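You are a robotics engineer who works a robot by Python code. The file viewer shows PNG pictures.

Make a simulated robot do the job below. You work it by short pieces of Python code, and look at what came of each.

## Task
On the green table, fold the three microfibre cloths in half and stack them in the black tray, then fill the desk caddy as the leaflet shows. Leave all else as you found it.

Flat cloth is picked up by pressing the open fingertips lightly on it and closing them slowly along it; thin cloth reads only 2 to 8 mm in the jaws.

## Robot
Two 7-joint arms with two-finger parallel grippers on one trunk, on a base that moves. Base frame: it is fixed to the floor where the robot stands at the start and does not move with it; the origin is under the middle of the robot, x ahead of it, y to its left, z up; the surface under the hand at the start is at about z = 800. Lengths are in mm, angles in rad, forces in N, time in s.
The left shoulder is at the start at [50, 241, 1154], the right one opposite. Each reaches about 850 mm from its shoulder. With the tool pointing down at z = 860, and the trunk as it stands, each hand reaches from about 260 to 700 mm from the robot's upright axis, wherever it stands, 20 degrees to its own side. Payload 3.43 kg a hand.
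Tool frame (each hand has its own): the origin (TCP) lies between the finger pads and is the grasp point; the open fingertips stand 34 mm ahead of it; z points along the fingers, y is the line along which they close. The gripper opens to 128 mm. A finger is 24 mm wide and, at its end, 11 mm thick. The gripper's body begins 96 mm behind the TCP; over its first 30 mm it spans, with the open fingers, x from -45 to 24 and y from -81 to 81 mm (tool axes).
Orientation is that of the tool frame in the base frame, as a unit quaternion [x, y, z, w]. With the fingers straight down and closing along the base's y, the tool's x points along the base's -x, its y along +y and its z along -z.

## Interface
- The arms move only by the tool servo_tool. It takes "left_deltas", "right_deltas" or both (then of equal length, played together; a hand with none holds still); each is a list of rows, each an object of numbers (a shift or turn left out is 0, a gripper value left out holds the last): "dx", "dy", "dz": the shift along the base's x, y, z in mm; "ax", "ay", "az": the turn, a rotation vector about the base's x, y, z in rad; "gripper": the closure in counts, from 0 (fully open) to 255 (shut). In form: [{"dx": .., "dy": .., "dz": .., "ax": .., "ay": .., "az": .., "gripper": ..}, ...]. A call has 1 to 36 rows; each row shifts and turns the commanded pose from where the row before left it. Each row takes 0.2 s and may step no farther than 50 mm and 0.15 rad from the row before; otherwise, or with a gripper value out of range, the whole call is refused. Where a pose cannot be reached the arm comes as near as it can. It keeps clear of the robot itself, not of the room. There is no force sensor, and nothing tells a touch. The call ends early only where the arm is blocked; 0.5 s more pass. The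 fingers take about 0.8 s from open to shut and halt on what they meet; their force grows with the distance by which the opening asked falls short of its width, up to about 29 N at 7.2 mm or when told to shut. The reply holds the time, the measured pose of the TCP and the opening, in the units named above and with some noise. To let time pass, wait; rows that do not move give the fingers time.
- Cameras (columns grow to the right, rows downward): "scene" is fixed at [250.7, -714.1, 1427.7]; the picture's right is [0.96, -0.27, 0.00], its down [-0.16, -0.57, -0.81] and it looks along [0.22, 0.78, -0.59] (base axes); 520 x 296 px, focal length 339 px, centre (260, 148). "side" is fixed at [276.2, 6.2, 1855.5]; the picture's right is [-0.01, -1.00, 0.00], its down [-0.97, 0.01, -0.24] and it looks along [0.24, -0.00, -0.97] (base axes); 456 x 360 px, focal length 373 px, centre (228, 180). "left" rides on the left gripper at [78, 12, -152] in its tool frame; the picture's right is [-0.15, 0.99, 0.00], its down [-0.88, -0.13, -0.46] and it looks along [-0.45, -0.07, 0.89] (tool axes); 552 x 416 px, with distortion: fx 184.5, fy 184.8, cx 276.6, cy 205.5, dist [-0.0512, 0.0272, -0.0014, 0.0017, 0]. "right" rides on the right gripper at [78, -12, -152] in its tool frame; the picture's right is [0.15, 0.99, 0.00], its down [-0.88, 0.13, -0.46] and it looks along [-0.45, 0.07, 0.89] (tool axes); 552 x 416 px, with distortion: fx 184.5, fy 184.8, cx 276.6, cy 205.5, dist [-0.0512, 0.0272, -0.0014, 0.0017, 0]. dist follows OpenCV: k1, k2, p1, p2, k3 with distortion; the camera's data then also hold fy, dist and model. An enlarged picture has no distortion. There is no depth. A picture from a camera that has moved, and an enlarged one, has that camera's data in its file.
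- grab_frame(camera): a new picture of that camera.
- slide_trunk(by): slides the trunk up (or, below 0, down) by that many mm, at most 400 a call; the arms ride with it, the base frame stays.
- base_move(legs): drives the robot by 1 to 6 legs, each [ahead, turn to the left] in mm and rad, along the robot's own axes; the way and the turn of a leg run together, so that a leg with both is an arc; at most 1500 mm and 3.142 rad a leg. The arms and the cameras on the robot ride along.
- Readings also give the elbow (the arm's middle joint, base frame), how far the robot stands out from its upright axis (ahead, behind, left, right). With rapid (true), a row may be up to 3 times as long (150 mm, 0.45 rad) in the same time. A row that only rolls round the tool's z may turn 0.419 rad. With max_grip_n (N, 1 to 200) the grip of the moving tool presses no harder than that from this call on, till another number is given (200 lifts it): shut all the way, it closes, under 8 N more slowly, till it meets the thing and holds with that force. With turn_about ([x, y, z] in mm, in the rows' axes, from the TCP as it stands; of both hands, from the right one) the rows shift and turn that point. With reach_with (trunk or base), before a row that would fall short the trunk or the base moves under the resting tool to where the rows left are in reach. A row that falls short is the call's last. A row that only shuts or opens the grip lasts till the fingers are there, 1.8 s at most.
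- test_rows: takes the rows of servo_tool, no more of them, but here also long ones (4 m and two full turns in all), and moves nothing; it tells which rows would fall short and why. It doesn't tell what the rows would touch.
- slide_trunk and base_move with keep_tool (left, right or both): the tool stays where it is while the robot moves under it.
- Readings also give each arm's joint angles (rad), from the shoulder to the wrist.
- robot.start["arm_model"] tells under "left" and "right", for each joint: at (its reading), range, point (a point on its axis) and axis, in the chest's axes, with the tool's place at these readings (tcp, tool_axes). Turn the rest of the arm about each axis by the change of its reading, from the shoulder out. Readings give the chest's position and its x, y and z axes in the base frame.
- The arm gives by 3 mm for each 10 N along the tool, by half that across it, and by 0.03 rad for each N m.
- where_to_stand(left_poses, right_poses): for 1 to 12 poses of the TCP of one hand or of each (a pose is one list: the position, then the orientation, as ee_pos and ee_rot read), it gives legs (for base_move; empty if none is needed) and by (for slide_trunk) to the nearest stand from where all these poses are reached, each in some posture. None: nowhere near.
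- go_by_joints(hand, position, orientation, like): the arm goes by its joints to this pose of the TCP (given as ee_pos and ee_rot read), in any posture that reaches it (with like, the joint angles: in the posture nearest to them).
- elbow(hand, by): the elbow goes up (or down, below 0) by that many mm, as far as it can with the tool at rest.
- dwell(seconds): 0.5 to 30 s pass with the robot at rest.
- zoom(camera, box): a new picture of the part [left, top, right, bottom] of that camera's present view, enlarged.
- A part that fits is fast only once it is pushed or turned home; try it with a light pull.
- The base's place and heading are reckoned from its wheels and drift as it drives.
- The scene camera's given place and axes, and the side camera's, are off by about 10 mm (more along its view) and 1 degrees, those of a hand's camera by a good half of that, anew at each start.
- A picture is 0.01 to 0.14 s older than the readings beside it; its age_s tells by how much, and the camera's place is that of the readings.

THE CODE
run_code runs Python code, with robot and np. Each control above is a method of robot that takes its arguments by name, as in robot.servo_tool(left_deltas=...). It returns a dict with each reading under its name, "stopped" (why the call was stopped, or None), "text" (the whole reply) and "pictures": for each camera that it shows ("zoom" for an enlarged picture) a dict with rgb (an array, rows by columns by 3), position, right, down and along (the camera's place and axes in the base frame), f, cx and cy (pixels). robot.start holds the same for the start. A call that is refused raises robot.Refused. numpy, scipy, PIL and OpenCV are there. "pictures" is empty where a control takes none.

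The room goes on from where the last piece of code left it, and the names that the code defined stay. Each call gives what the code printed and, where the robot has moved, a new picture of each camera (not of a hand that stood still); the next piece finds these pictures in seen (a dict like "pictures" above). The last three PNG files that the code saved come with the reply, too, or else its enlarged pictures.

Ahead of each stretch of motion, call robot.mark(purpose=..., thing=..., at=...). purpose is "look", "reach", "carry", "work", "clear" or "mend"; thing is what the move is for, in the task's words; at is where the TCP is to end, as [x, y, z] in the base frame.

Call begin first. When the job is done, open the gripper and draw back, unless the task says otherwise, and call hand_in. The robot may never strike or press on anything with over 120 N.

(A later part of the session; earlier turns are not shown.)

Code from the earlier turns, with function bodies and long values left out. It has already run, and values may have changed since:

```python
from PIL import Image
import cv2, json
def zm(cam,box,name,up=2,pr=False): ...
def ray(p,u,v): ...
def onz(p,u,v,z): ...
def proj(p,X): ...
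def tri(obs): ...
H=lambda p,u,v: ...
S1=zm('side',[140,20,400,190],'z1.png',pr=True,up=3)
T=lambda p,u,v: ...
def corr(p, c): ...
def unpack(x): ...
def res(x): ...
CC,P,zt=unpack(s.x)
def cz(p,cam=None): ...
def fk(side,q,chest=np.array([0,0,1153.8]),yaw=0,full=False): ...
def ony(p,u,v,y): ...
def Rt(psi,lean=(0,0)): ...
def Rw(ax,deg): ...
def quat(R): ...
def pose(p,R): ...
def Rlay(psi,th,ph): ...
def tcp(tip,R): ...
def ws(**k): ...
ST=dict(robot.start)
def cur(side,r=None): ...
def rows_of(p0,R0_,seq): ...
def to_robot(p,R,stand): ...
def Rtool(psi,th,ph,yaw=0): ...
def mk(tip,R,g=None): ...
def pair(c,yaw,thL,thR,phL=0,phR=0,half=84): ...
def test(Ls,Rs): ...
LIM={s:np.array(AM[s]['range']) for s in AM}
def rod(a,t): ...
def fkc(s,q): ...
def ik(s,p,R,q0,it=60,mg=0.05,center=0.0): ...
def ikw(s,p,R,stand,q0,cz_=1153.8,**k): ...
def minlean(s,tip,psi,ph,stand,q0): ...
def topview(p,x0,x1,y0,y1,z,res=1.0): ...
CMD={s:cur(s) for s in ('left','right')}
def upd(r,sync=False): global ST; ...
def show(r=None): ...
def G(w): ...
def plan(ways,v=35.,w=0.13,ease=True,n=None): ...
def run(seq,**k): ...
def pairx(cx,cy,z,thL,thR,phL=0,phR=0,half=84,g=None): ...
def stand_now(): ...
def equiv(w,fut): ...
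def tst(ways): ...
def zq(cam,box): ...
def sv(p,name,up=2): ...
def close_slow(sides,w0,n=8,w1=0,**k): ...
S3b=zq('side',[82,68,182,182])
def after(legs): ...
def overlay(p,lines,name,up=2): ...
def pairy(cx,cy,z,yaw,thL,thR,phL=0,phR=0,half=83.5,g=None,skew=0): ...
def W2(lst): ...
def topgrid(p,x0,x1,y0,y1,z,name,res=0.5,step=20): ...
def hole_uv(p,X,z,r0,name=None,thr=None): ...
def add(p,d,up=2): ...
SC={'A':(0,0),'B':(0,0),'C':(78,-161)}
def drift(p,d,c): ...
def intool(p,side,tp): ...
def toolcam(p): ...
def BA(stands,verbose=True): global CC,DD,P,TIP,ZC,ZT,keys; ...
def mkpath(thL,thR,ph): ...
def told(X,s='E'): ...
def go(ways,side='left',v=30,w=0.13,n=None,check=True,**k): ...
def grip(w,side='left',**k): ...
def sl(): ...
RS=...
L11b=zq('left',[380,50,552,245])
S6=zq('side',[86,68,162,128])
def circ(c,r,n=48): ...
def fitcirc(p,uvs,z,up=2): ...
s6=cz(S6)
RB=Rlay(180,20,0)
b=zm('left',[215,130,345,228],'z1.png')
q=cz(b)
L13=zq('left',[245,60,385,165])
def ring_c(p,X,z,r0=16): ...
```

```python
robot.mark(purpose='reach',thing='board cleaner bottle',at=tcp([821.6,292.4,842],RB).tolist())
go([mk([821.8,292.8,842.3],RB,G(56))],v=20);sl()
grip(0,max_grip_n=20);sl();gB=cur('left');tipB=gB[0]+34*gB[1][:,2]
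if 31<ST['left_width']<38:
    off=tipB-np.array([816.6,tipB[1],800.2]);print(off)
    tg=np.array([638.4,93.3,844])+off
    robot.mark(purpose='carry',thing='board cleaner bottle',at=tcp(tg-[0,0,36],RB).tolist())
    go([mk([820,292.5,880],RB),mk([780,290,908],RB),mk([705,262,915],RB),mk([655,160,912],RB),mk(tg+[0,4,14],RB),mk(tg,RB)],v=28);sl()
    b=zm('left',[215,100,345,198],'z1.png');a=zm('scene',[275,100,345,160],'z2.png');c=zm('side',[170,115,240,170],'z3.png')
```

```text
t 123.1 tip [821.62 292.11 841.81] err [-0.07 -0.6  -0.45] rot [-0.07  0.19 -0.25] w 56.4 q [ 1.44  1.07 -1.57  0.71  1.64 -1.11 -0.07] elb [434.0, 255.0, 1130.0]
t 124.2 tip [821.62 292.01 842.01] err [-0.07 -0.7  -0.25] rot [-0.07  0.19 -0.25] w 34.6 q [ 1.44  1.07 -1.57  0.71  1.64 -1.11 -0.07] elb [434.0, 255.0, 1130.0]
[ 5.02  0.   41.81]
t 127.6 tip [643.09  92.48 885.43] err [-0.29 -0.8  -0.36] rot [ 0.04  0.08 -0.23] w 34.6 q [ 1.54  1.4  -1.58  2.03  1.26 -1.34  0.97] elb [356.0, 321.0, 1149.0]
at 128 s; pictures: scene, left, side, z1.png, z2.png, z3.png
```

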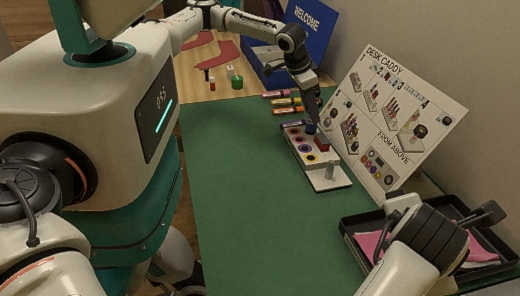

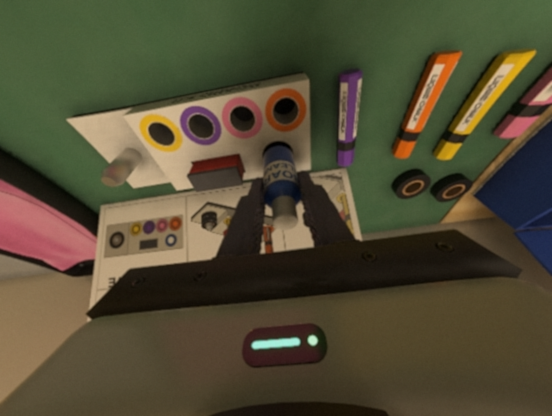

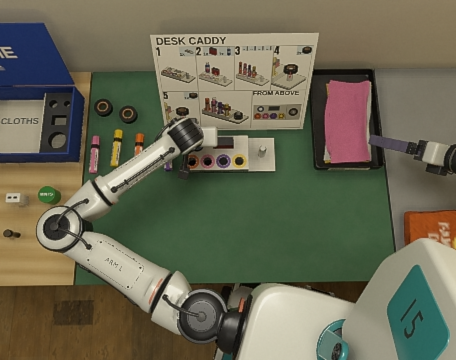

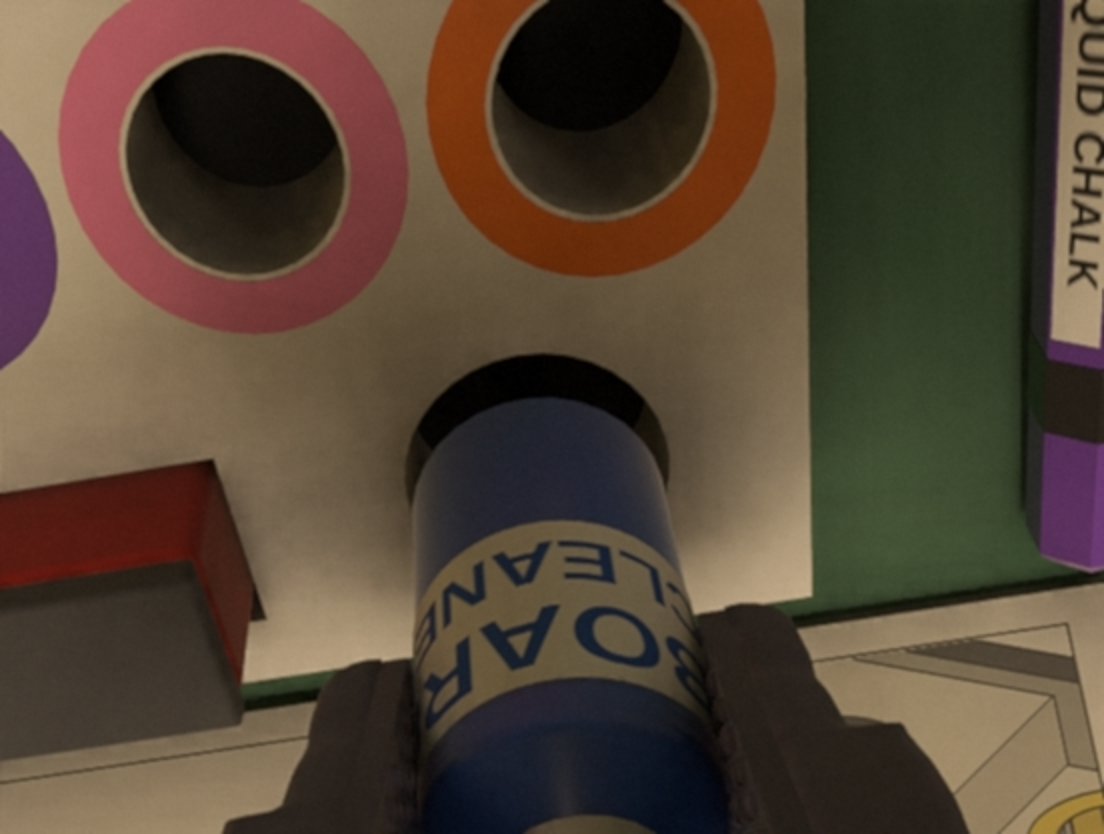

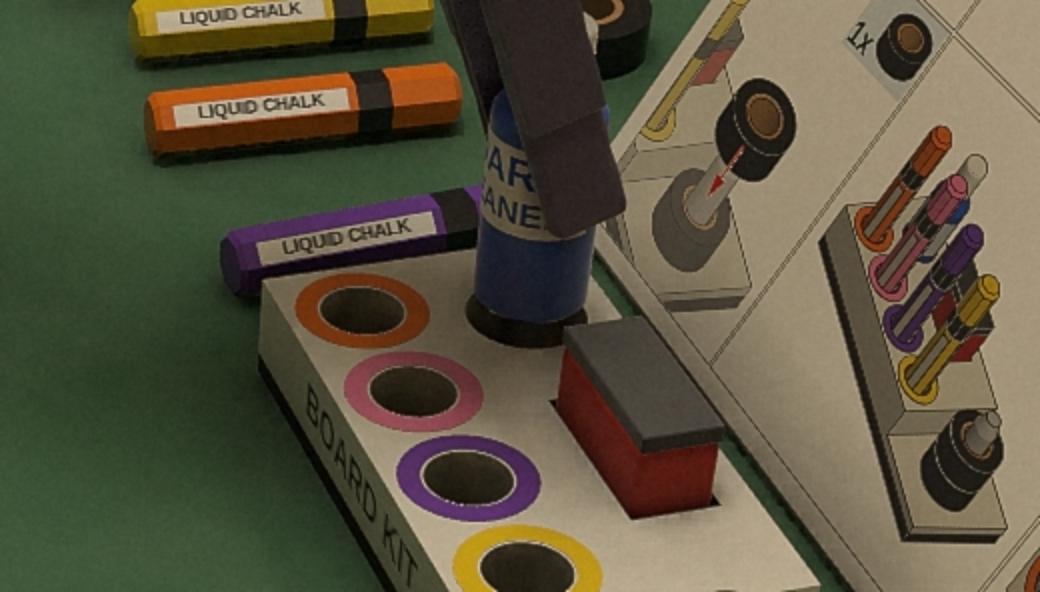

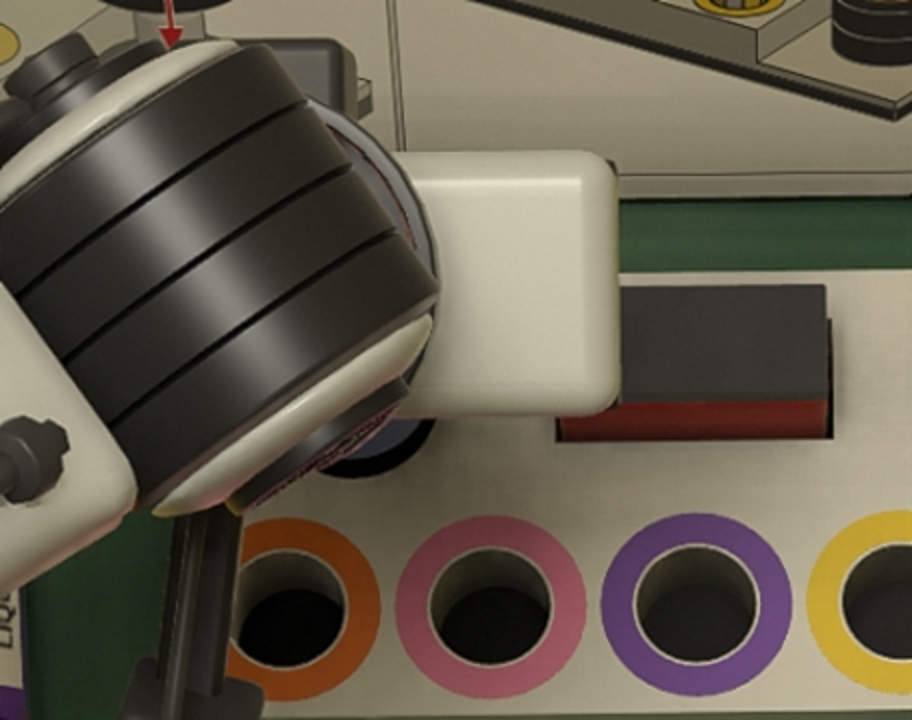

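```python
q=cz(b,'left')
print('hole',fitcirc(q,[(405,480),(420,420),(470,373),(540,354),(610,372),(655,415),(670,465)],834))
print('bottle',fitcirc(q,[(420,480),(445,438),(490,408),(548,397),(610,412),(650,447)],844.3))
q=cz(a,'scene')
print('hole',fitcirc(q,[(465,310),(485,337),(530,347),(560,342),(475,292),(588,311)],834))
print('bottle',fitcirc(q,[(475,290),(492,312),(532,323),(570,315),(586,298)],844.3))
L14=zq('left',[325,40,552,211]);sv(L14,'z1.png')
```

```text
hole (array([639.44,  93.33]), np.float64(19.57281116647468))
bottle (array([638.6 ,  93.37]), np.float64(18.04156065958009))
hole (array([638.45,  97.37]), np.float64(19.436265214071565))
bottle (array([637.27,  93.98]), np.float64(17.408594507897558))
at 128 s; pictures: z1.png
```

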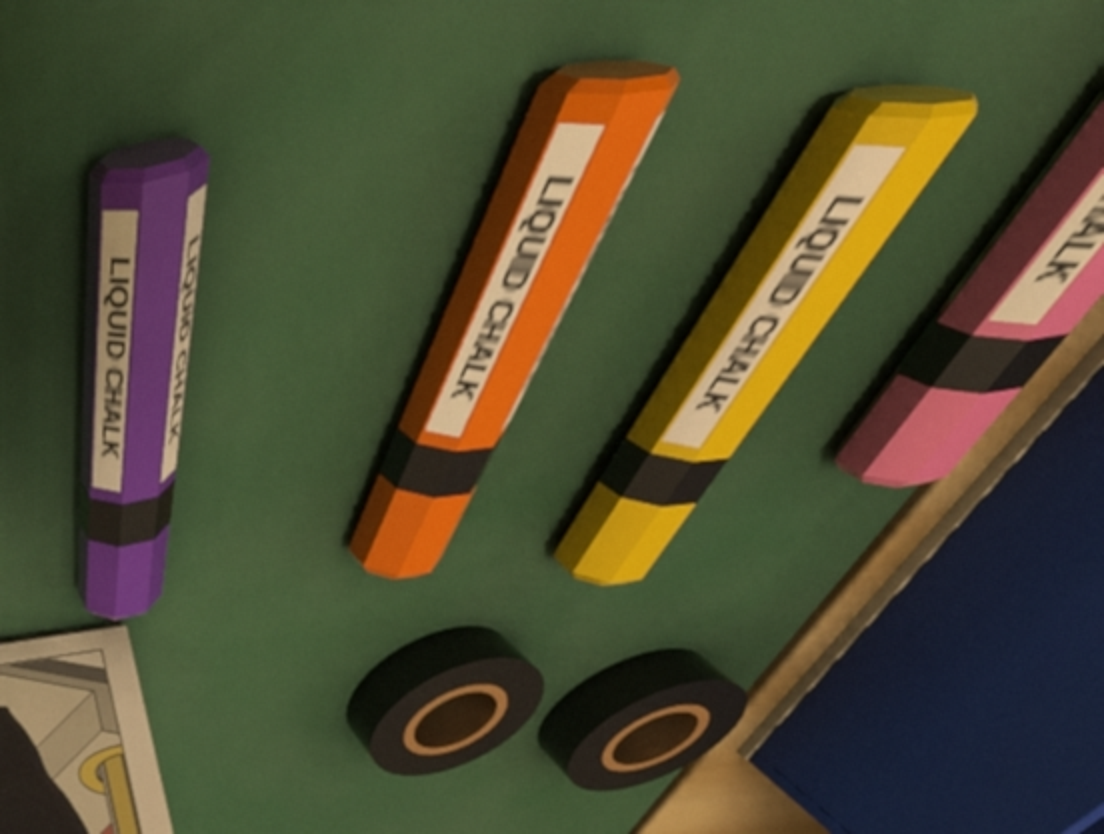

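```python
robot.mark(purpose='carry',thing='board cleaner bottle',at=tcp([643.5,93.3,849],RB).tolist())
go([mk([643.5,93.3,870],RB),mk([643.5,93.3,848.8],RB)],v=9);sl()
a=zm('scene',[275,100,345,160],'z2.png');b=zm('left',[215,100,345,198],'z1.png')
```

```text
t 129.2 tip [643.49  93.09 849.93] err [ 0.03 -0.2   1.15] rot [ 0.02  0.08 -0.11] w 34.6 q [ 1.47  1.39 -1.63  2.02  1.19 -1.23  1.  ] elb [359.0, 320.0, 1146.0]
at 129 s; pictures: scene, left, side, z2.png, z1.png
```

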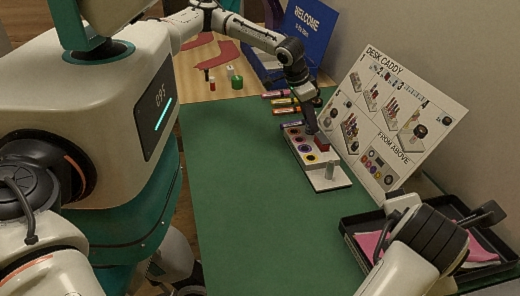

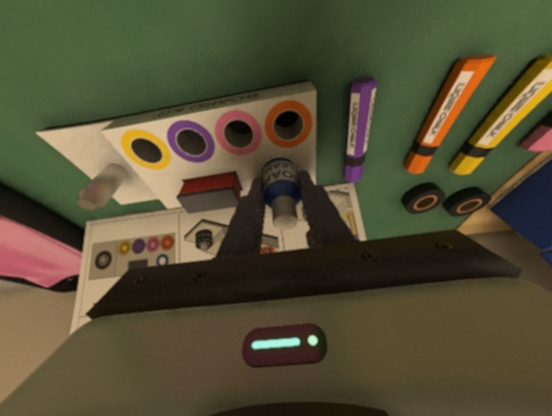

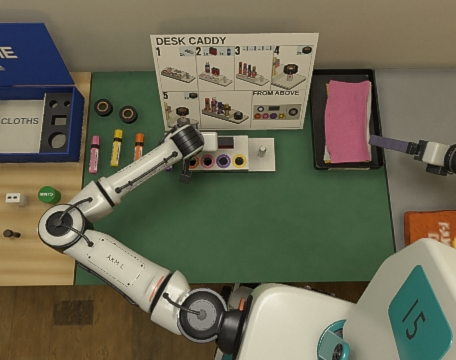

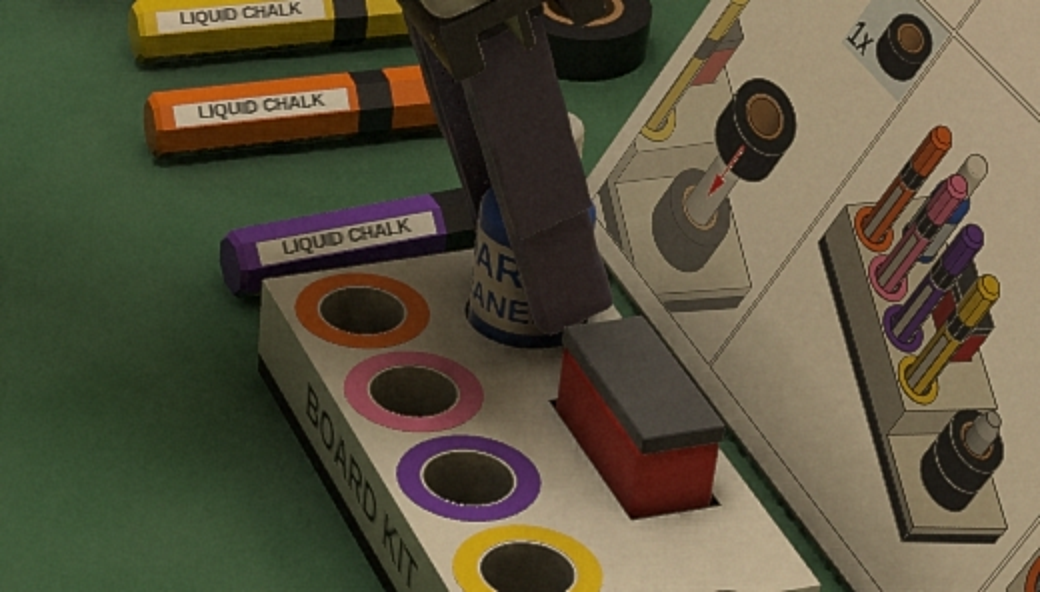

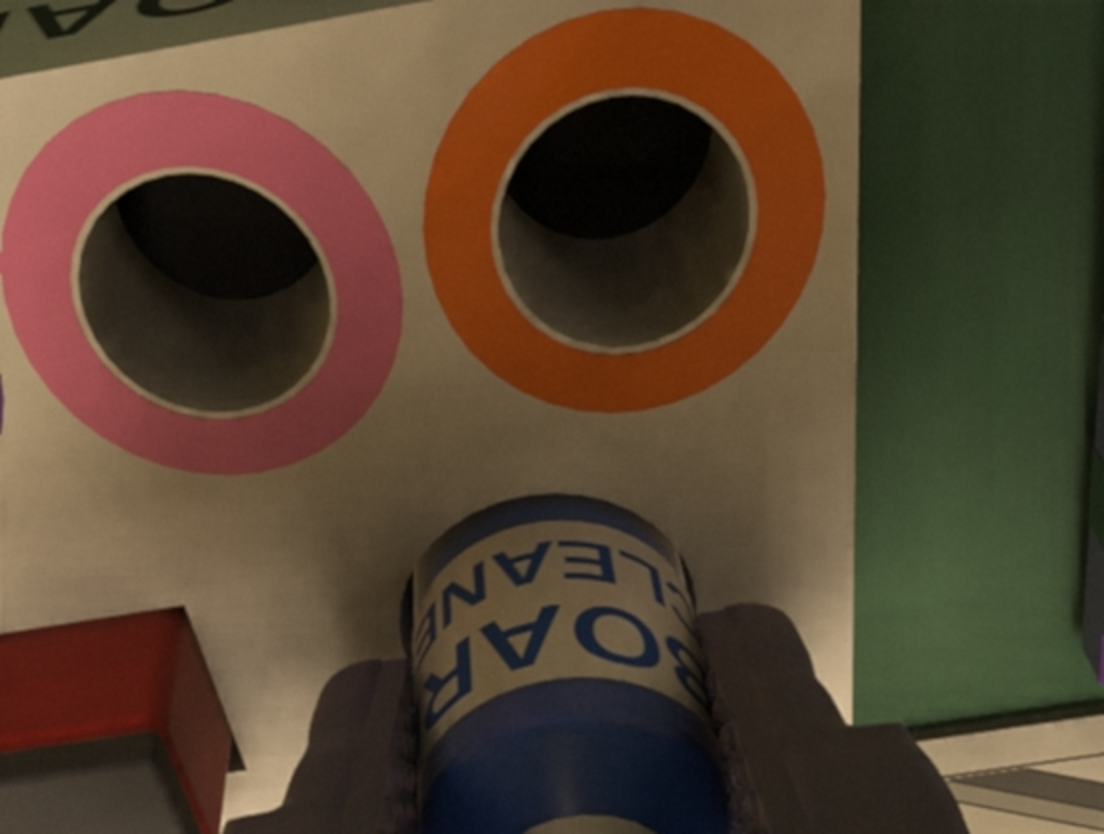

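```python
def toldcam(p,s='E'):
    d=DD[s];c=np.array([*SC[s],0.]);Y=rod([0,0,1],-d[2]);q=dict(p)
    q['position']=told(p['position'],s)
    for k in ('right','down','along'):q[k]=Y@p[k]
    return q
i1=topgrid(toldcam(cz(S3b)),545,715,165,435,822,None,res=0.25,step=10);Image.fromarray(i1).save('z1.png')
i2=topgrid(cz(L14),545,715,165,435,822,None,res=0.25,step=10);Image.fromarray(i2).save('z2.png')
```

```text
at 129 s; pictures: z1.png, z2.png
```

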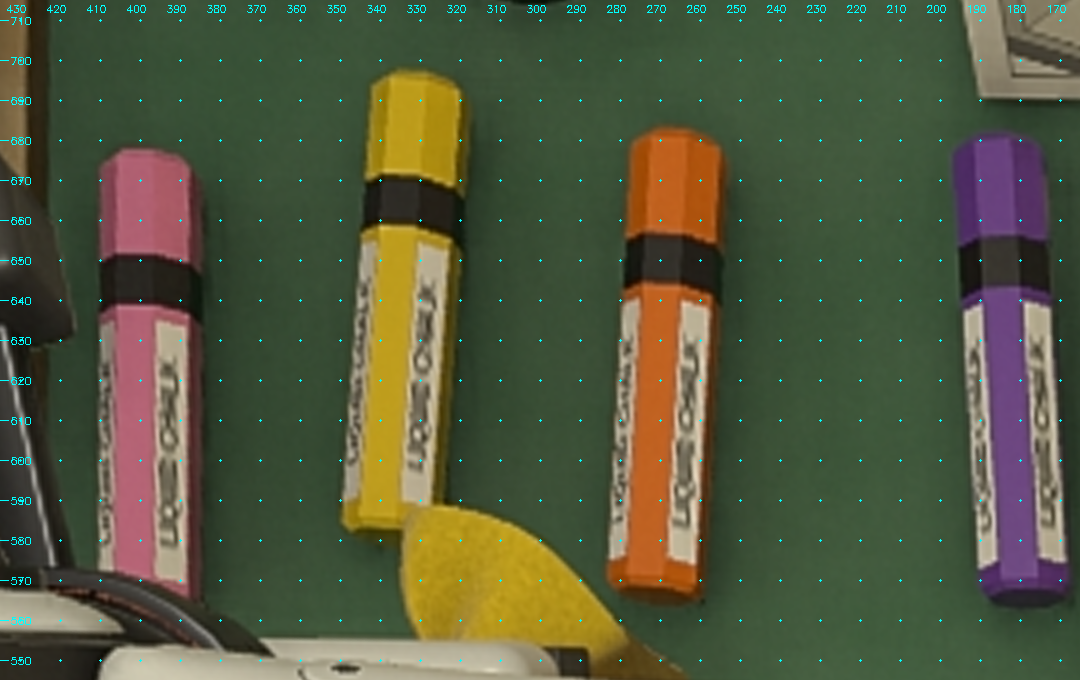

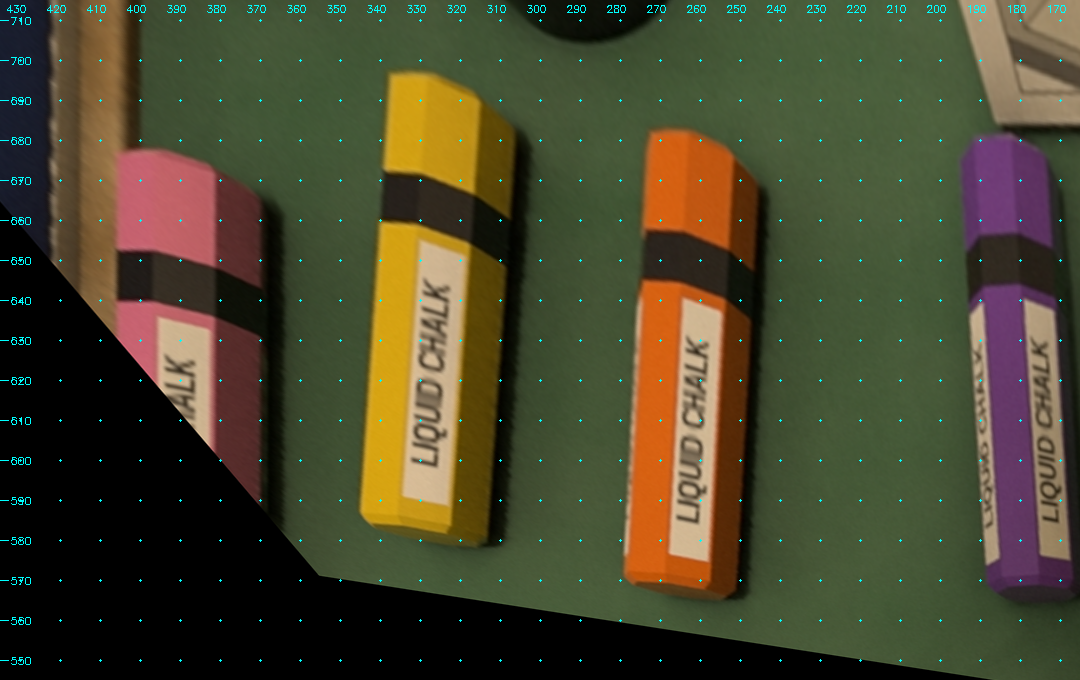

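```python
MK={'purple':((568,180.2),3.3),'orange':((568.3,272.8),-2.2),'yellow':((583,340.1),-3.6),'pink':((563.5,401.3),-0.2)}
HO={'orange':(588.4,108.6),'pink':(588.3,62.5),'purple':(588.2,16.5),'yellow':(588.1,-29.6)}
GL=82;ZA=811.2;DEP=8.5   # grip distance from the foot; axis height; fingertips beyond the axis
def Rpick(yaw,al=0): return Rw('z',yaw)@Rw('y',al)@Rt(0)
def Rplace(ga,al=0): return Rw('z',ga)@Rw('y',-90+al)@Rt(0)
def atpt(X,R,dep=DEP): return np.array(X,float)-(34-dep)*R[:,2]
st=stand_now();cz_=ST['chest position'][2]
print(Rplace(0),st)
rng=np.random.default_rng(0)
def allik(p,R,n=30):
    out=[]
    for i in range(n):
        q0=rng.uniform(LIM['left'][:,0]*0.8,LIM['left'][:,1]*0.8);q0[:4]=[rng.uniform(0.3,2),rng.uniform(0.2,1.5),rng.uniform(-2,-0.5),1.8]
        q,e,Ps=ikw('left',p,R,st,q0,cz_,center=0.1)
        if e<0.5 and q[1]<1.9: out.append((round(min((q-LIM['left'][:,0]).min(),(LIM['left'][:,1]-q).min()),2),q,Ps[3].round(),Ps[5].round()))
    return sorted(out,key=lambda t:-t[0])
for nm in ('purple','pink'):
    (x,y),yw=MK[nm];R_=Rpick(yw);X=[x+GL*np.cos(np.radians(yw)),y+GL*np.sin(np.radians(yw)),ZA]
    for o in allik(atpt(X,R_),R_,12)[:2]:print('pick',nm,o)
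for ga in (0,-20,-40):
  for nm in ('yellow','orange'):
    R_=Rplace(ga);o=allik(atpt([*HO[nm],807.6+GL],R_),R_,14)
    for sgn in (1,-1):
        oo=[t for t in o if np.sign(t[1][5])==sgn]
        if oo:print('place',ga,nm,oo[0])
```

```text
[[ 0.  0.  1.]
 [ 0. -1.  0.]
 [ 1.  0. -0.]] (78.3, -161.5, np.float64(-17.31882080567967))
pick purple (np.float64(0.68), array([ 1.51,  1.3 , -1.76,  1.48, -1.56,  1.32,  0.54]), array([ 383.,  303., 1146.]), array([ 650.,  185., 1073.]))
pick purple (np.float64(0.6), array([ 1.23,  1.3 , -1.4 ,  1.48, -1.65,  1.4 ,  0.54]), array([ 379.,  304., 1124.]), array([ 650.,  185., 1073.]))
pick pink (np.float64(0.63), array([ 1.23,  1.36, -1.43,  0.85, -1.49,  1.37, -0.23]), array([ 363.,  316., 1130.]), array([ 646.,  401., 1073.]))
pick pink (np.float64(0.58), array([ 1.01,  1.35, -1.12,  0.85, -1.6 ,  1.42, -0.23]), array([ 361.,  316., 1117.]), array([ 646.,  401., 1073.]))
place 0 yellow (np.float64(0.29), array([-0.07,  0.82, -0.91,  2.22,  1.96,  1.37,  1.65]), array([259., 260., 931.]), array([327., -30., 890.]))
place 0 yellow (np.float64(0.29), array([ 0.4 ,  0.94, -1.45,  2.22, -1.04, -1.67, -1.34]), array([345., 258., 974.]), array([327., -30., 890.]))
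place 0 orange (np.float64(0.27), array([-0.19,  1.36, -0.95,  2.25,  2.01,  1.46,  2.18]), array([ 284.,  341., 1075.]), array([327., 109., 890.]))
place 0 orange (np.float64(0.27), array([ 0.96,  1.36, -2.19,  2.25, -1.03, -1.66, -0.85]), array([ 343.,  323., 1100.]), array([327., 109., 890.]))
place -20 yellow (np.float64(0.28), array([ 0.27,  1.24, -1.34,  2.24,  1.93,  1.21,  2.08]), array([ 318.,  317., 1043.]), array([342.,  60., 890.]))
place -20 yellow (np.float64(0.28), array([ 0.03,  1.21, -1.07,  2.24, -1.24, -1.13, -1.09]), array([ 295.,  321., 1031.]), array([342.,  60., 890.]))
place -20 orange (np.float64(0.39), array([ 0.71,  1.6 , -1.93,  2.11,  1.7 ,  1.24,  2.61]), array([ 291.,  350., 1144.]), array([343., 198., 890.]))
place -20 orange (np.float64(0.4), array([ 0.01,  1.6 , -1.24,  2.11, -1.43, -1.26, -0.52]), array([ 297.,  348., 1146.]), array([343., 198., 890.]))
place -40 yellow (np.float64(0.41), array([-0.65,  0.6 ,  0.16,  2.1 , -0.52,  0.25, -2.05]), array([120., 264., 941.]), array([388., 139., 890.]))
place -40 yellow (np.float64(0.41), array([ 0.5 ,  1.45, -1.54,  2.1 , -1.6 , -0.92, -0.54]), array([ 316.,  336., 1104.]), array([388., 139., 890.]))
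place -40 orange (np.float64(0.53), array([-0.62,  0.4 ,  0.65,  1.87, -0.89,  0.84, -1.62]), array([ 93., 224., 917.]), array([388., 277., 890.]))
place -40 orange (np.float64(0.65), array([ 0.63,  1.66, -1.78,  1.87, -1.93, -1.1 , -0.03]), array([ 282.,  353., 1160.]), array([388., 277., 890.]))
at 129 s; pictures: none, as the robot has not moved
```

```python
def gpt(nm):
    (x,y),yw=MK[nm];return np.array([x+GL*np.cos(np.radians(yw)),y+GL*np.sin(np.radians(yw)),ZA]),Rpick(yw)
robot.mark(purpose='clear',thing='board cleaner bottle',at=tcp([590,130,950],RB).tolist())
grip(50)
go([mk([637,93.3,885],RB),mk([620,100,925],RB),mk([580,150,950],Rlay(180,15,0),G(44))],v=25);sl()
X,R_=gpt('yellow');p=atpt(X+[-10,0,80],R_)
q,e,_=ikw('left',p,R_,stand_now(),[1.5,1.35,-1.6,1.1,-1.55,1.4,0.1],ST['chest position'][2],center=0.05);print(q,e)
robot.mark(purpose='reach',thing='yellow marker',at=atpt(X,R_).tolist())
try:
    r=robot.go_by_joints(hand='left',position=p.tolist(),orientation=quat(R_),like=q.tolist());ST=r;CMD['left']=cur('left');sl();print(r['stopped'])
    b=zm('left',[190,70,370,270],'z1.png');a=zm('side',[175,115,285,180],'z2.png')
except robot.Refused as ex: print('refused',ex)
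```

```text
t 132.0 tip [580.23 149.55 950.67] err [ 0.2  -0.5   0.66] rot [ 0.14 -0.06 -0.21] w 43.6 q [ 1.64  1.62 -1.42  2.12  1.49 -1.58  0.79] elb [294.0, 350.0, 1153.0]
[ 1.58  1.41 -1.58  1.13 -1.57  1.58 -0.04] 2.970401339062432e-10
t 137.0 tip [654.9 334.5 883.2] err [0. 0. 0.] rot [0. 0. 0.] w 43.6 q [ 1.55  1.41 -1.54  1.13 -1.58  1.58 -0.04] elb [354.0, 322.0, 1150.0]
None
at 137 s; pictures: scene, left, side, z1.png, z2.png
```

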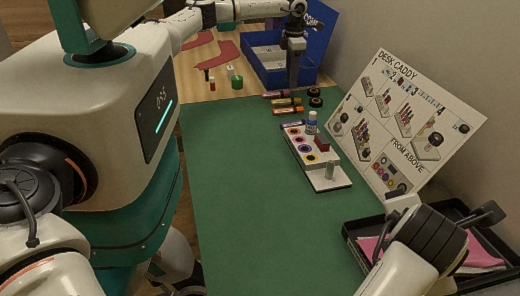

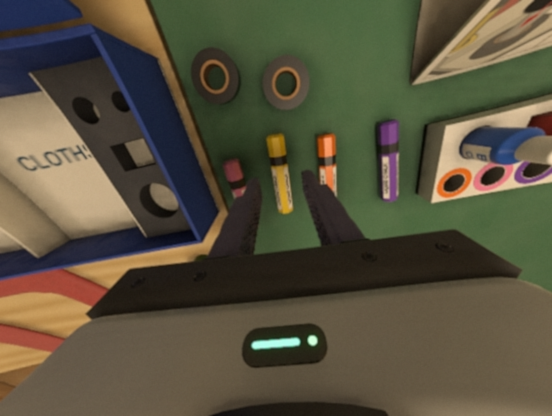

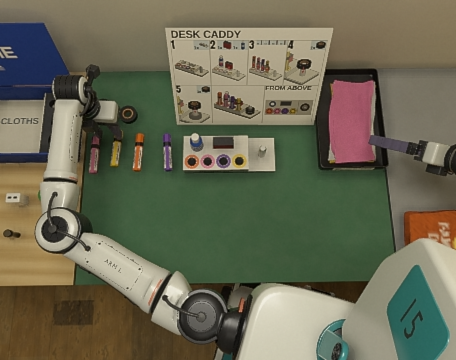

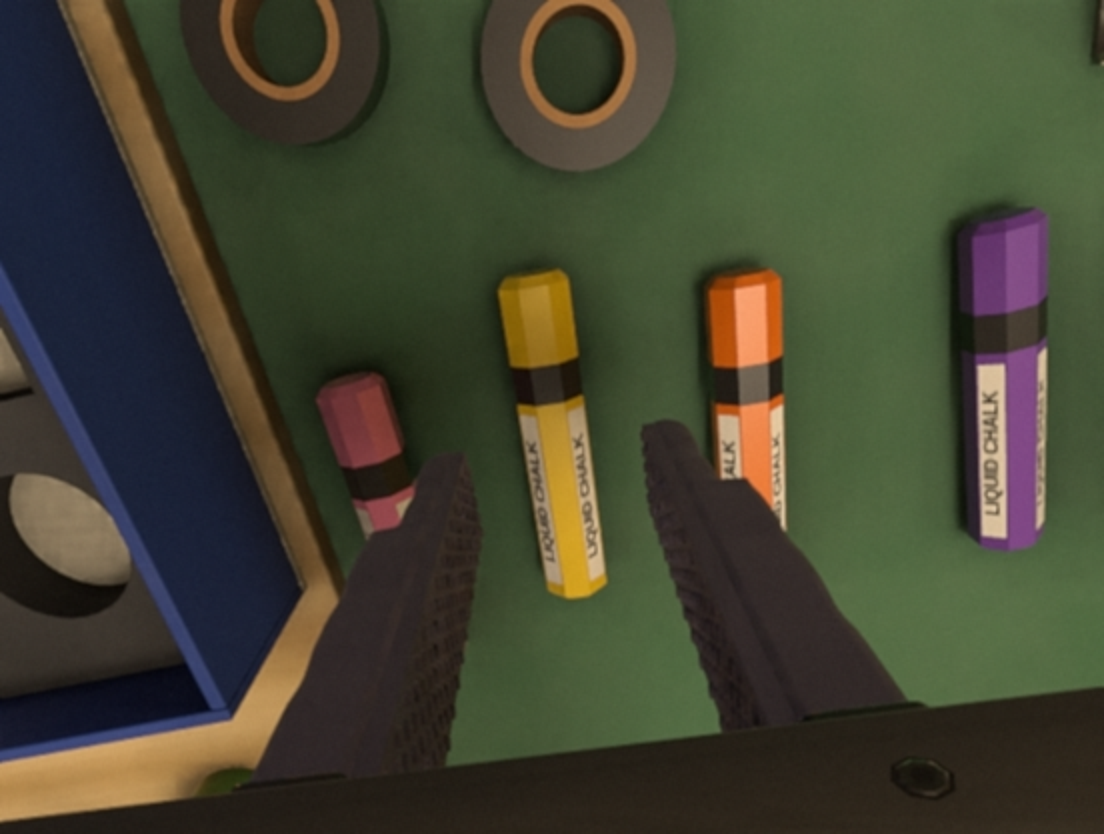

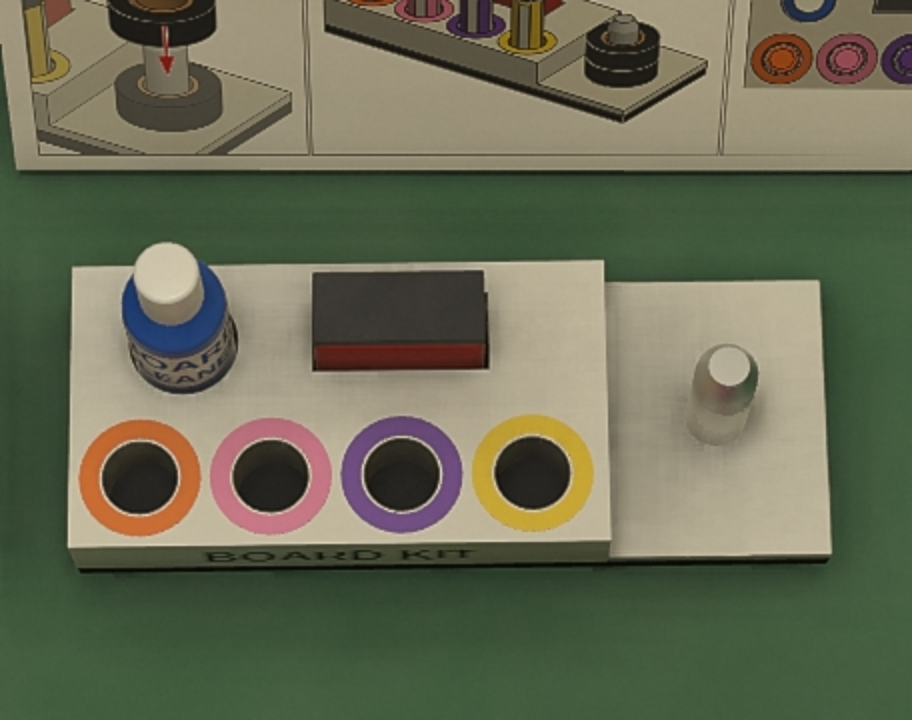

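```python
b['cam']='left';L15=b;L15['stand']='E'
S7=zq('side',[140,20,400,190]);C8=zq('scene',[260,20,520,296]);sv(S7,'z1.png',3);sv(C8,'z2.png',3);R10=zq('right',[0,0,400,300]);sv(R10,'z3.png')
print(r['text'])
```

```text
time_s: 137.0
left_ee_pos: [654.9, 334.5, 917.2]
left_ee_rot: [0.999, -0.032, 0.0, 0.0]
left_width: 43.6
left_joint angles: [1.548, 1.41, -1.536, 1.134, -1.58, 1.581, -0.037]
left_elbow: [354.0, 322.0, 1150.0]
right_ee_pos: [583.5, -440.4, 961.2]
right_ee_rot: [0.937, -0.062, 0.233, -0.251]
right_width: 127.6
right_joint angles: [1.258, 0.789, -1.164, 1.663, -1.597, 1.089, 0.611]
right_elbow: [205.0, -670.0, 1087.0]
trunk travel left (down, up): [-321.0, 80.0]
robot x, y, heading: [77.2, -160.5, -0.305]
stands out: [600.0, 280.0, 710.0, 520.0]
chest position: [78.6, -161.4, 1151.0]
chest axes: [[0.9547, -0.2977, 0.0], [0.2977, 0.9547, 0.0], [0.0, 0.0, 1.0]]
at 137 s; pictures: z1.png, z2.png, z3.png
```

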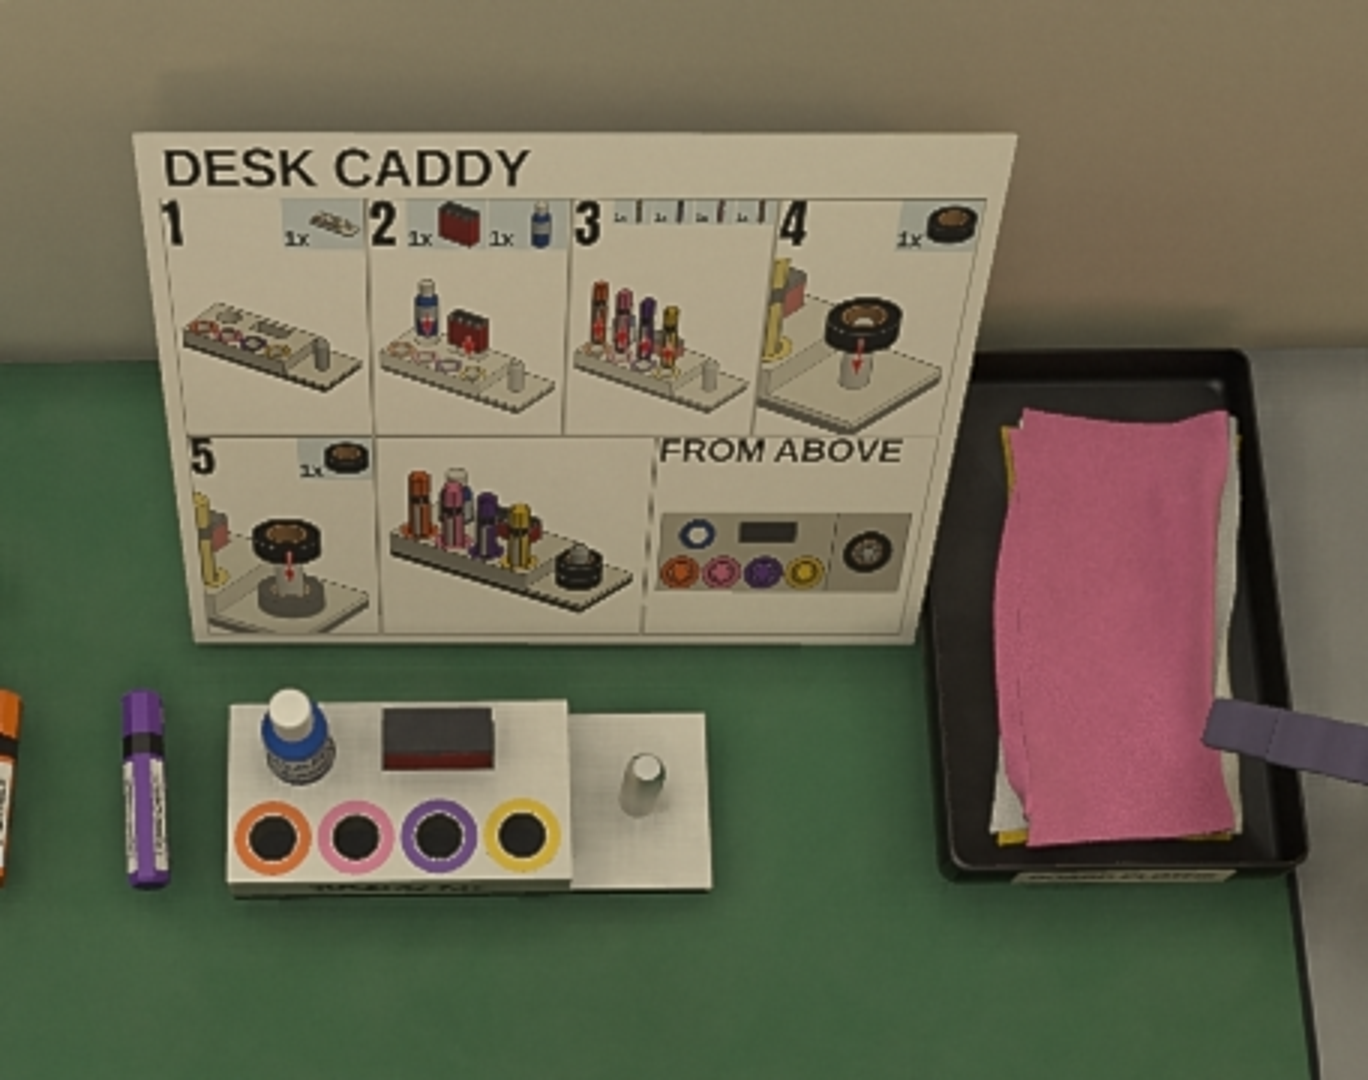

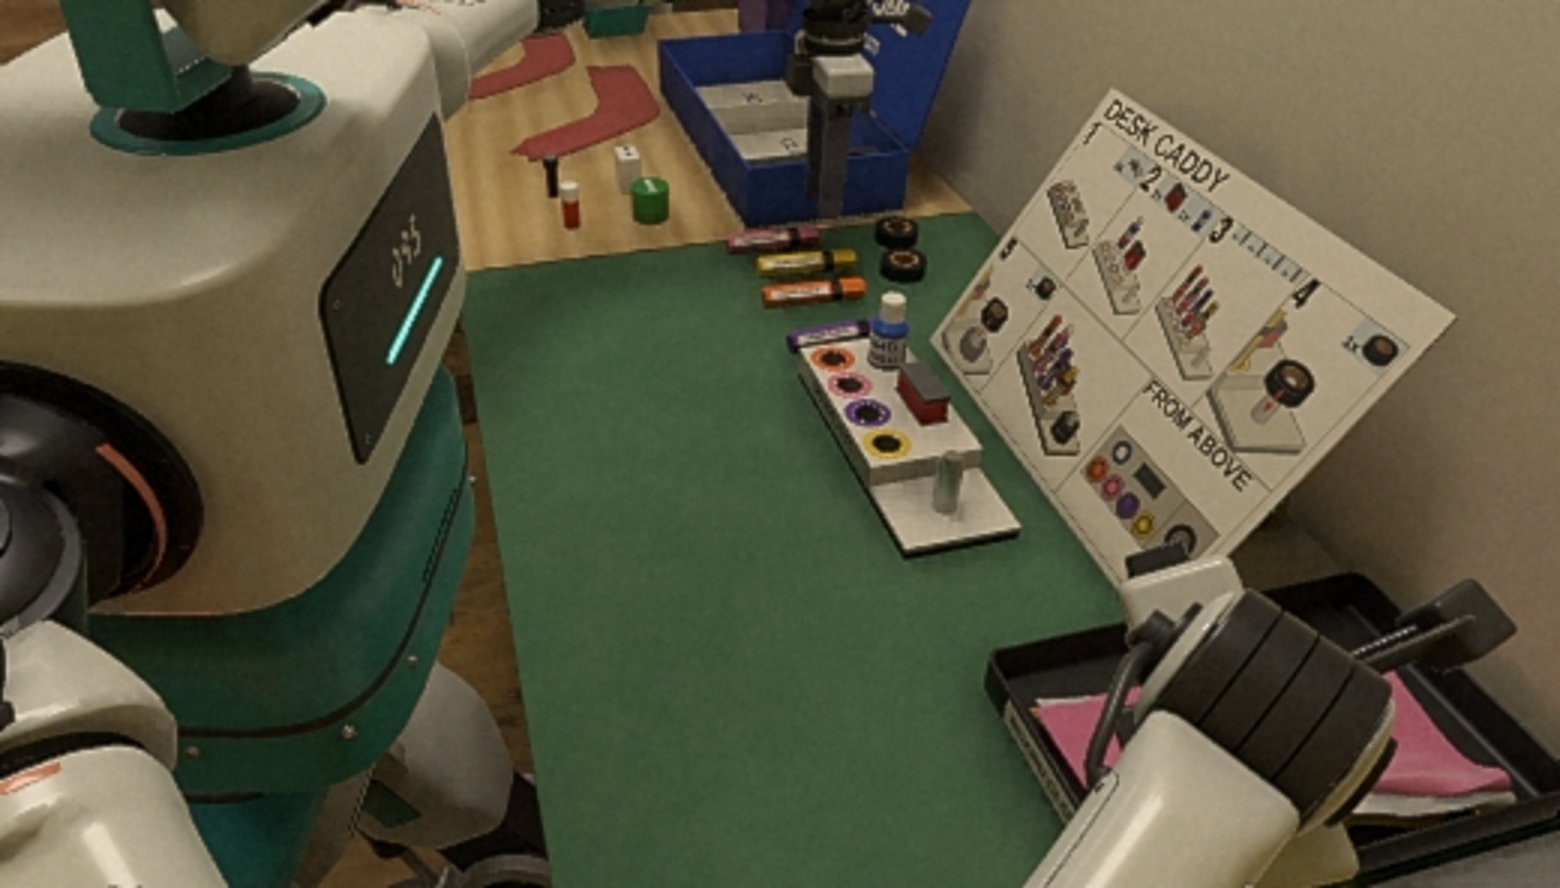

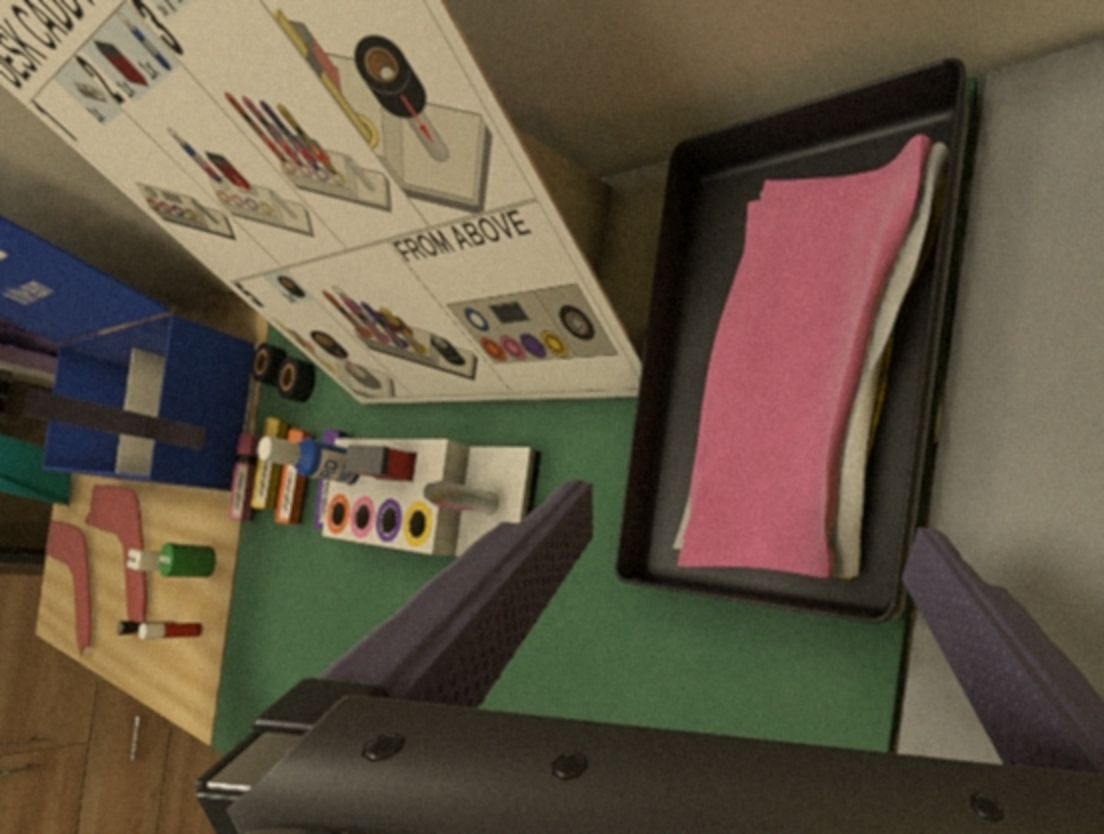

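```python
s7,s1,c8=cz(S7),cz(S1),cz(C8)
for k,uv,uv0,z in [('LTL',(133,132),(54,171),1061),('LTR',(1018,134),(941,159),1062),('LBL',(194,641),(135,673),803),('LBR',(915,643),(855,665),803)]:
    n_=onz(*T(s7,*uv),z);o_=onz(*T(s1,*uv0),z);print(k,n_,n_-o_,np.linalg.norm(n_-o_).round(1))
print(tri([T(s7,133,132),T(c8,1112,89)]),tri([T(s7,1018,134),T(c8,1457,317)]))
print('tray',onz(*T(s7,1013,881),815)-onz(*T(s1,989,881),815),onz(*T(s7,1247,353),830)-onz(*T(s1,1226,352),830))
qa=np.array([1.64,1.62,-1.42,2.12,1.49,-1.58,0.79]);qb=np.array(ST['left_joint angles']);s_=stand_now();Y=Rw('z',s_[2])
for t in np.linspace(0,1,11):
    x,Q,_,_=fkc('left',qa+t*(qb-qa));print(round(t,1),(Y@(x+34*Q[:,2])+[s_[0],s_[1],1151]).round(),end='; ')
```

```text
LTL [ 870.59  161.25 1061.  ] [ 20.94 -36.72   0.  ] 42.3
LTR [ 865.82 -259.95 1062.  ] [ 13.33 -37.54   0.  ] 39.8
LBL [717.85 162.47 803.  ] [ 19.72 -33.87   0.  ] 39.2
LBR [ 713.57 -259.44  803.  ] [ 13.48 -35.88   0.  ] 38.3
(array([ 869.09,  161.3 , 1061.8 ]), [np.float64(0.789867062087475), np.float64(0.7898670620872706)]) (array([ 865.09, -259.59, 1062.36]), [np.float64(0.41104911184804027), np.float64(0.41104911184802984)])
tray [ -0.1  -13.47   0.  ] [ -0.75 -12.39   0.  ]
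0.0 [582. 151. 952.]; 0.1 [702. 171. 999.]; 0.2 [ 790.  191. 1075.]; 0.3 [ 839.  191. 1154.]; 0.4 [ 855.  167. 1210.]; 0.5 [ 851.  127. 1220.]; 0.6 [ 837.   95. 1178.]; 0.7 [ 816.   94. 1094.]; 0.8 [782. 139. 997.]; 0.9 [729. 227. 917.]; 1.0 [655. 335. 883.];
at 137 s; pictures: none, as the robot has not moved
```

```python
L16=zq('left',[180,35,330,148]);L16['stand']='E';L17=zq('left',[400,90,552,215]);L17['stand']='E'
print(ring_c(cz(L16),[750,307],818.3),ring_c(cz(L16),[774,385],818.3))
for k in ['hO']:
    o=hole_uv(cz(L17),told(P[k]),834,14);print(k,o[1],np.array(o[2]))
topgrid(cz(L15),545,715,165,435,822,'z1.png',res=0.25,step=10);
```

```text
(array([750.03, 308.35]), (31.8, 31.9)) (array([774.36, 386.12]), (31.8, 31.9))
hO [587.69 108.56 834.  ] [25.81 26.07]
at 137 s; pictures: z1.png
```

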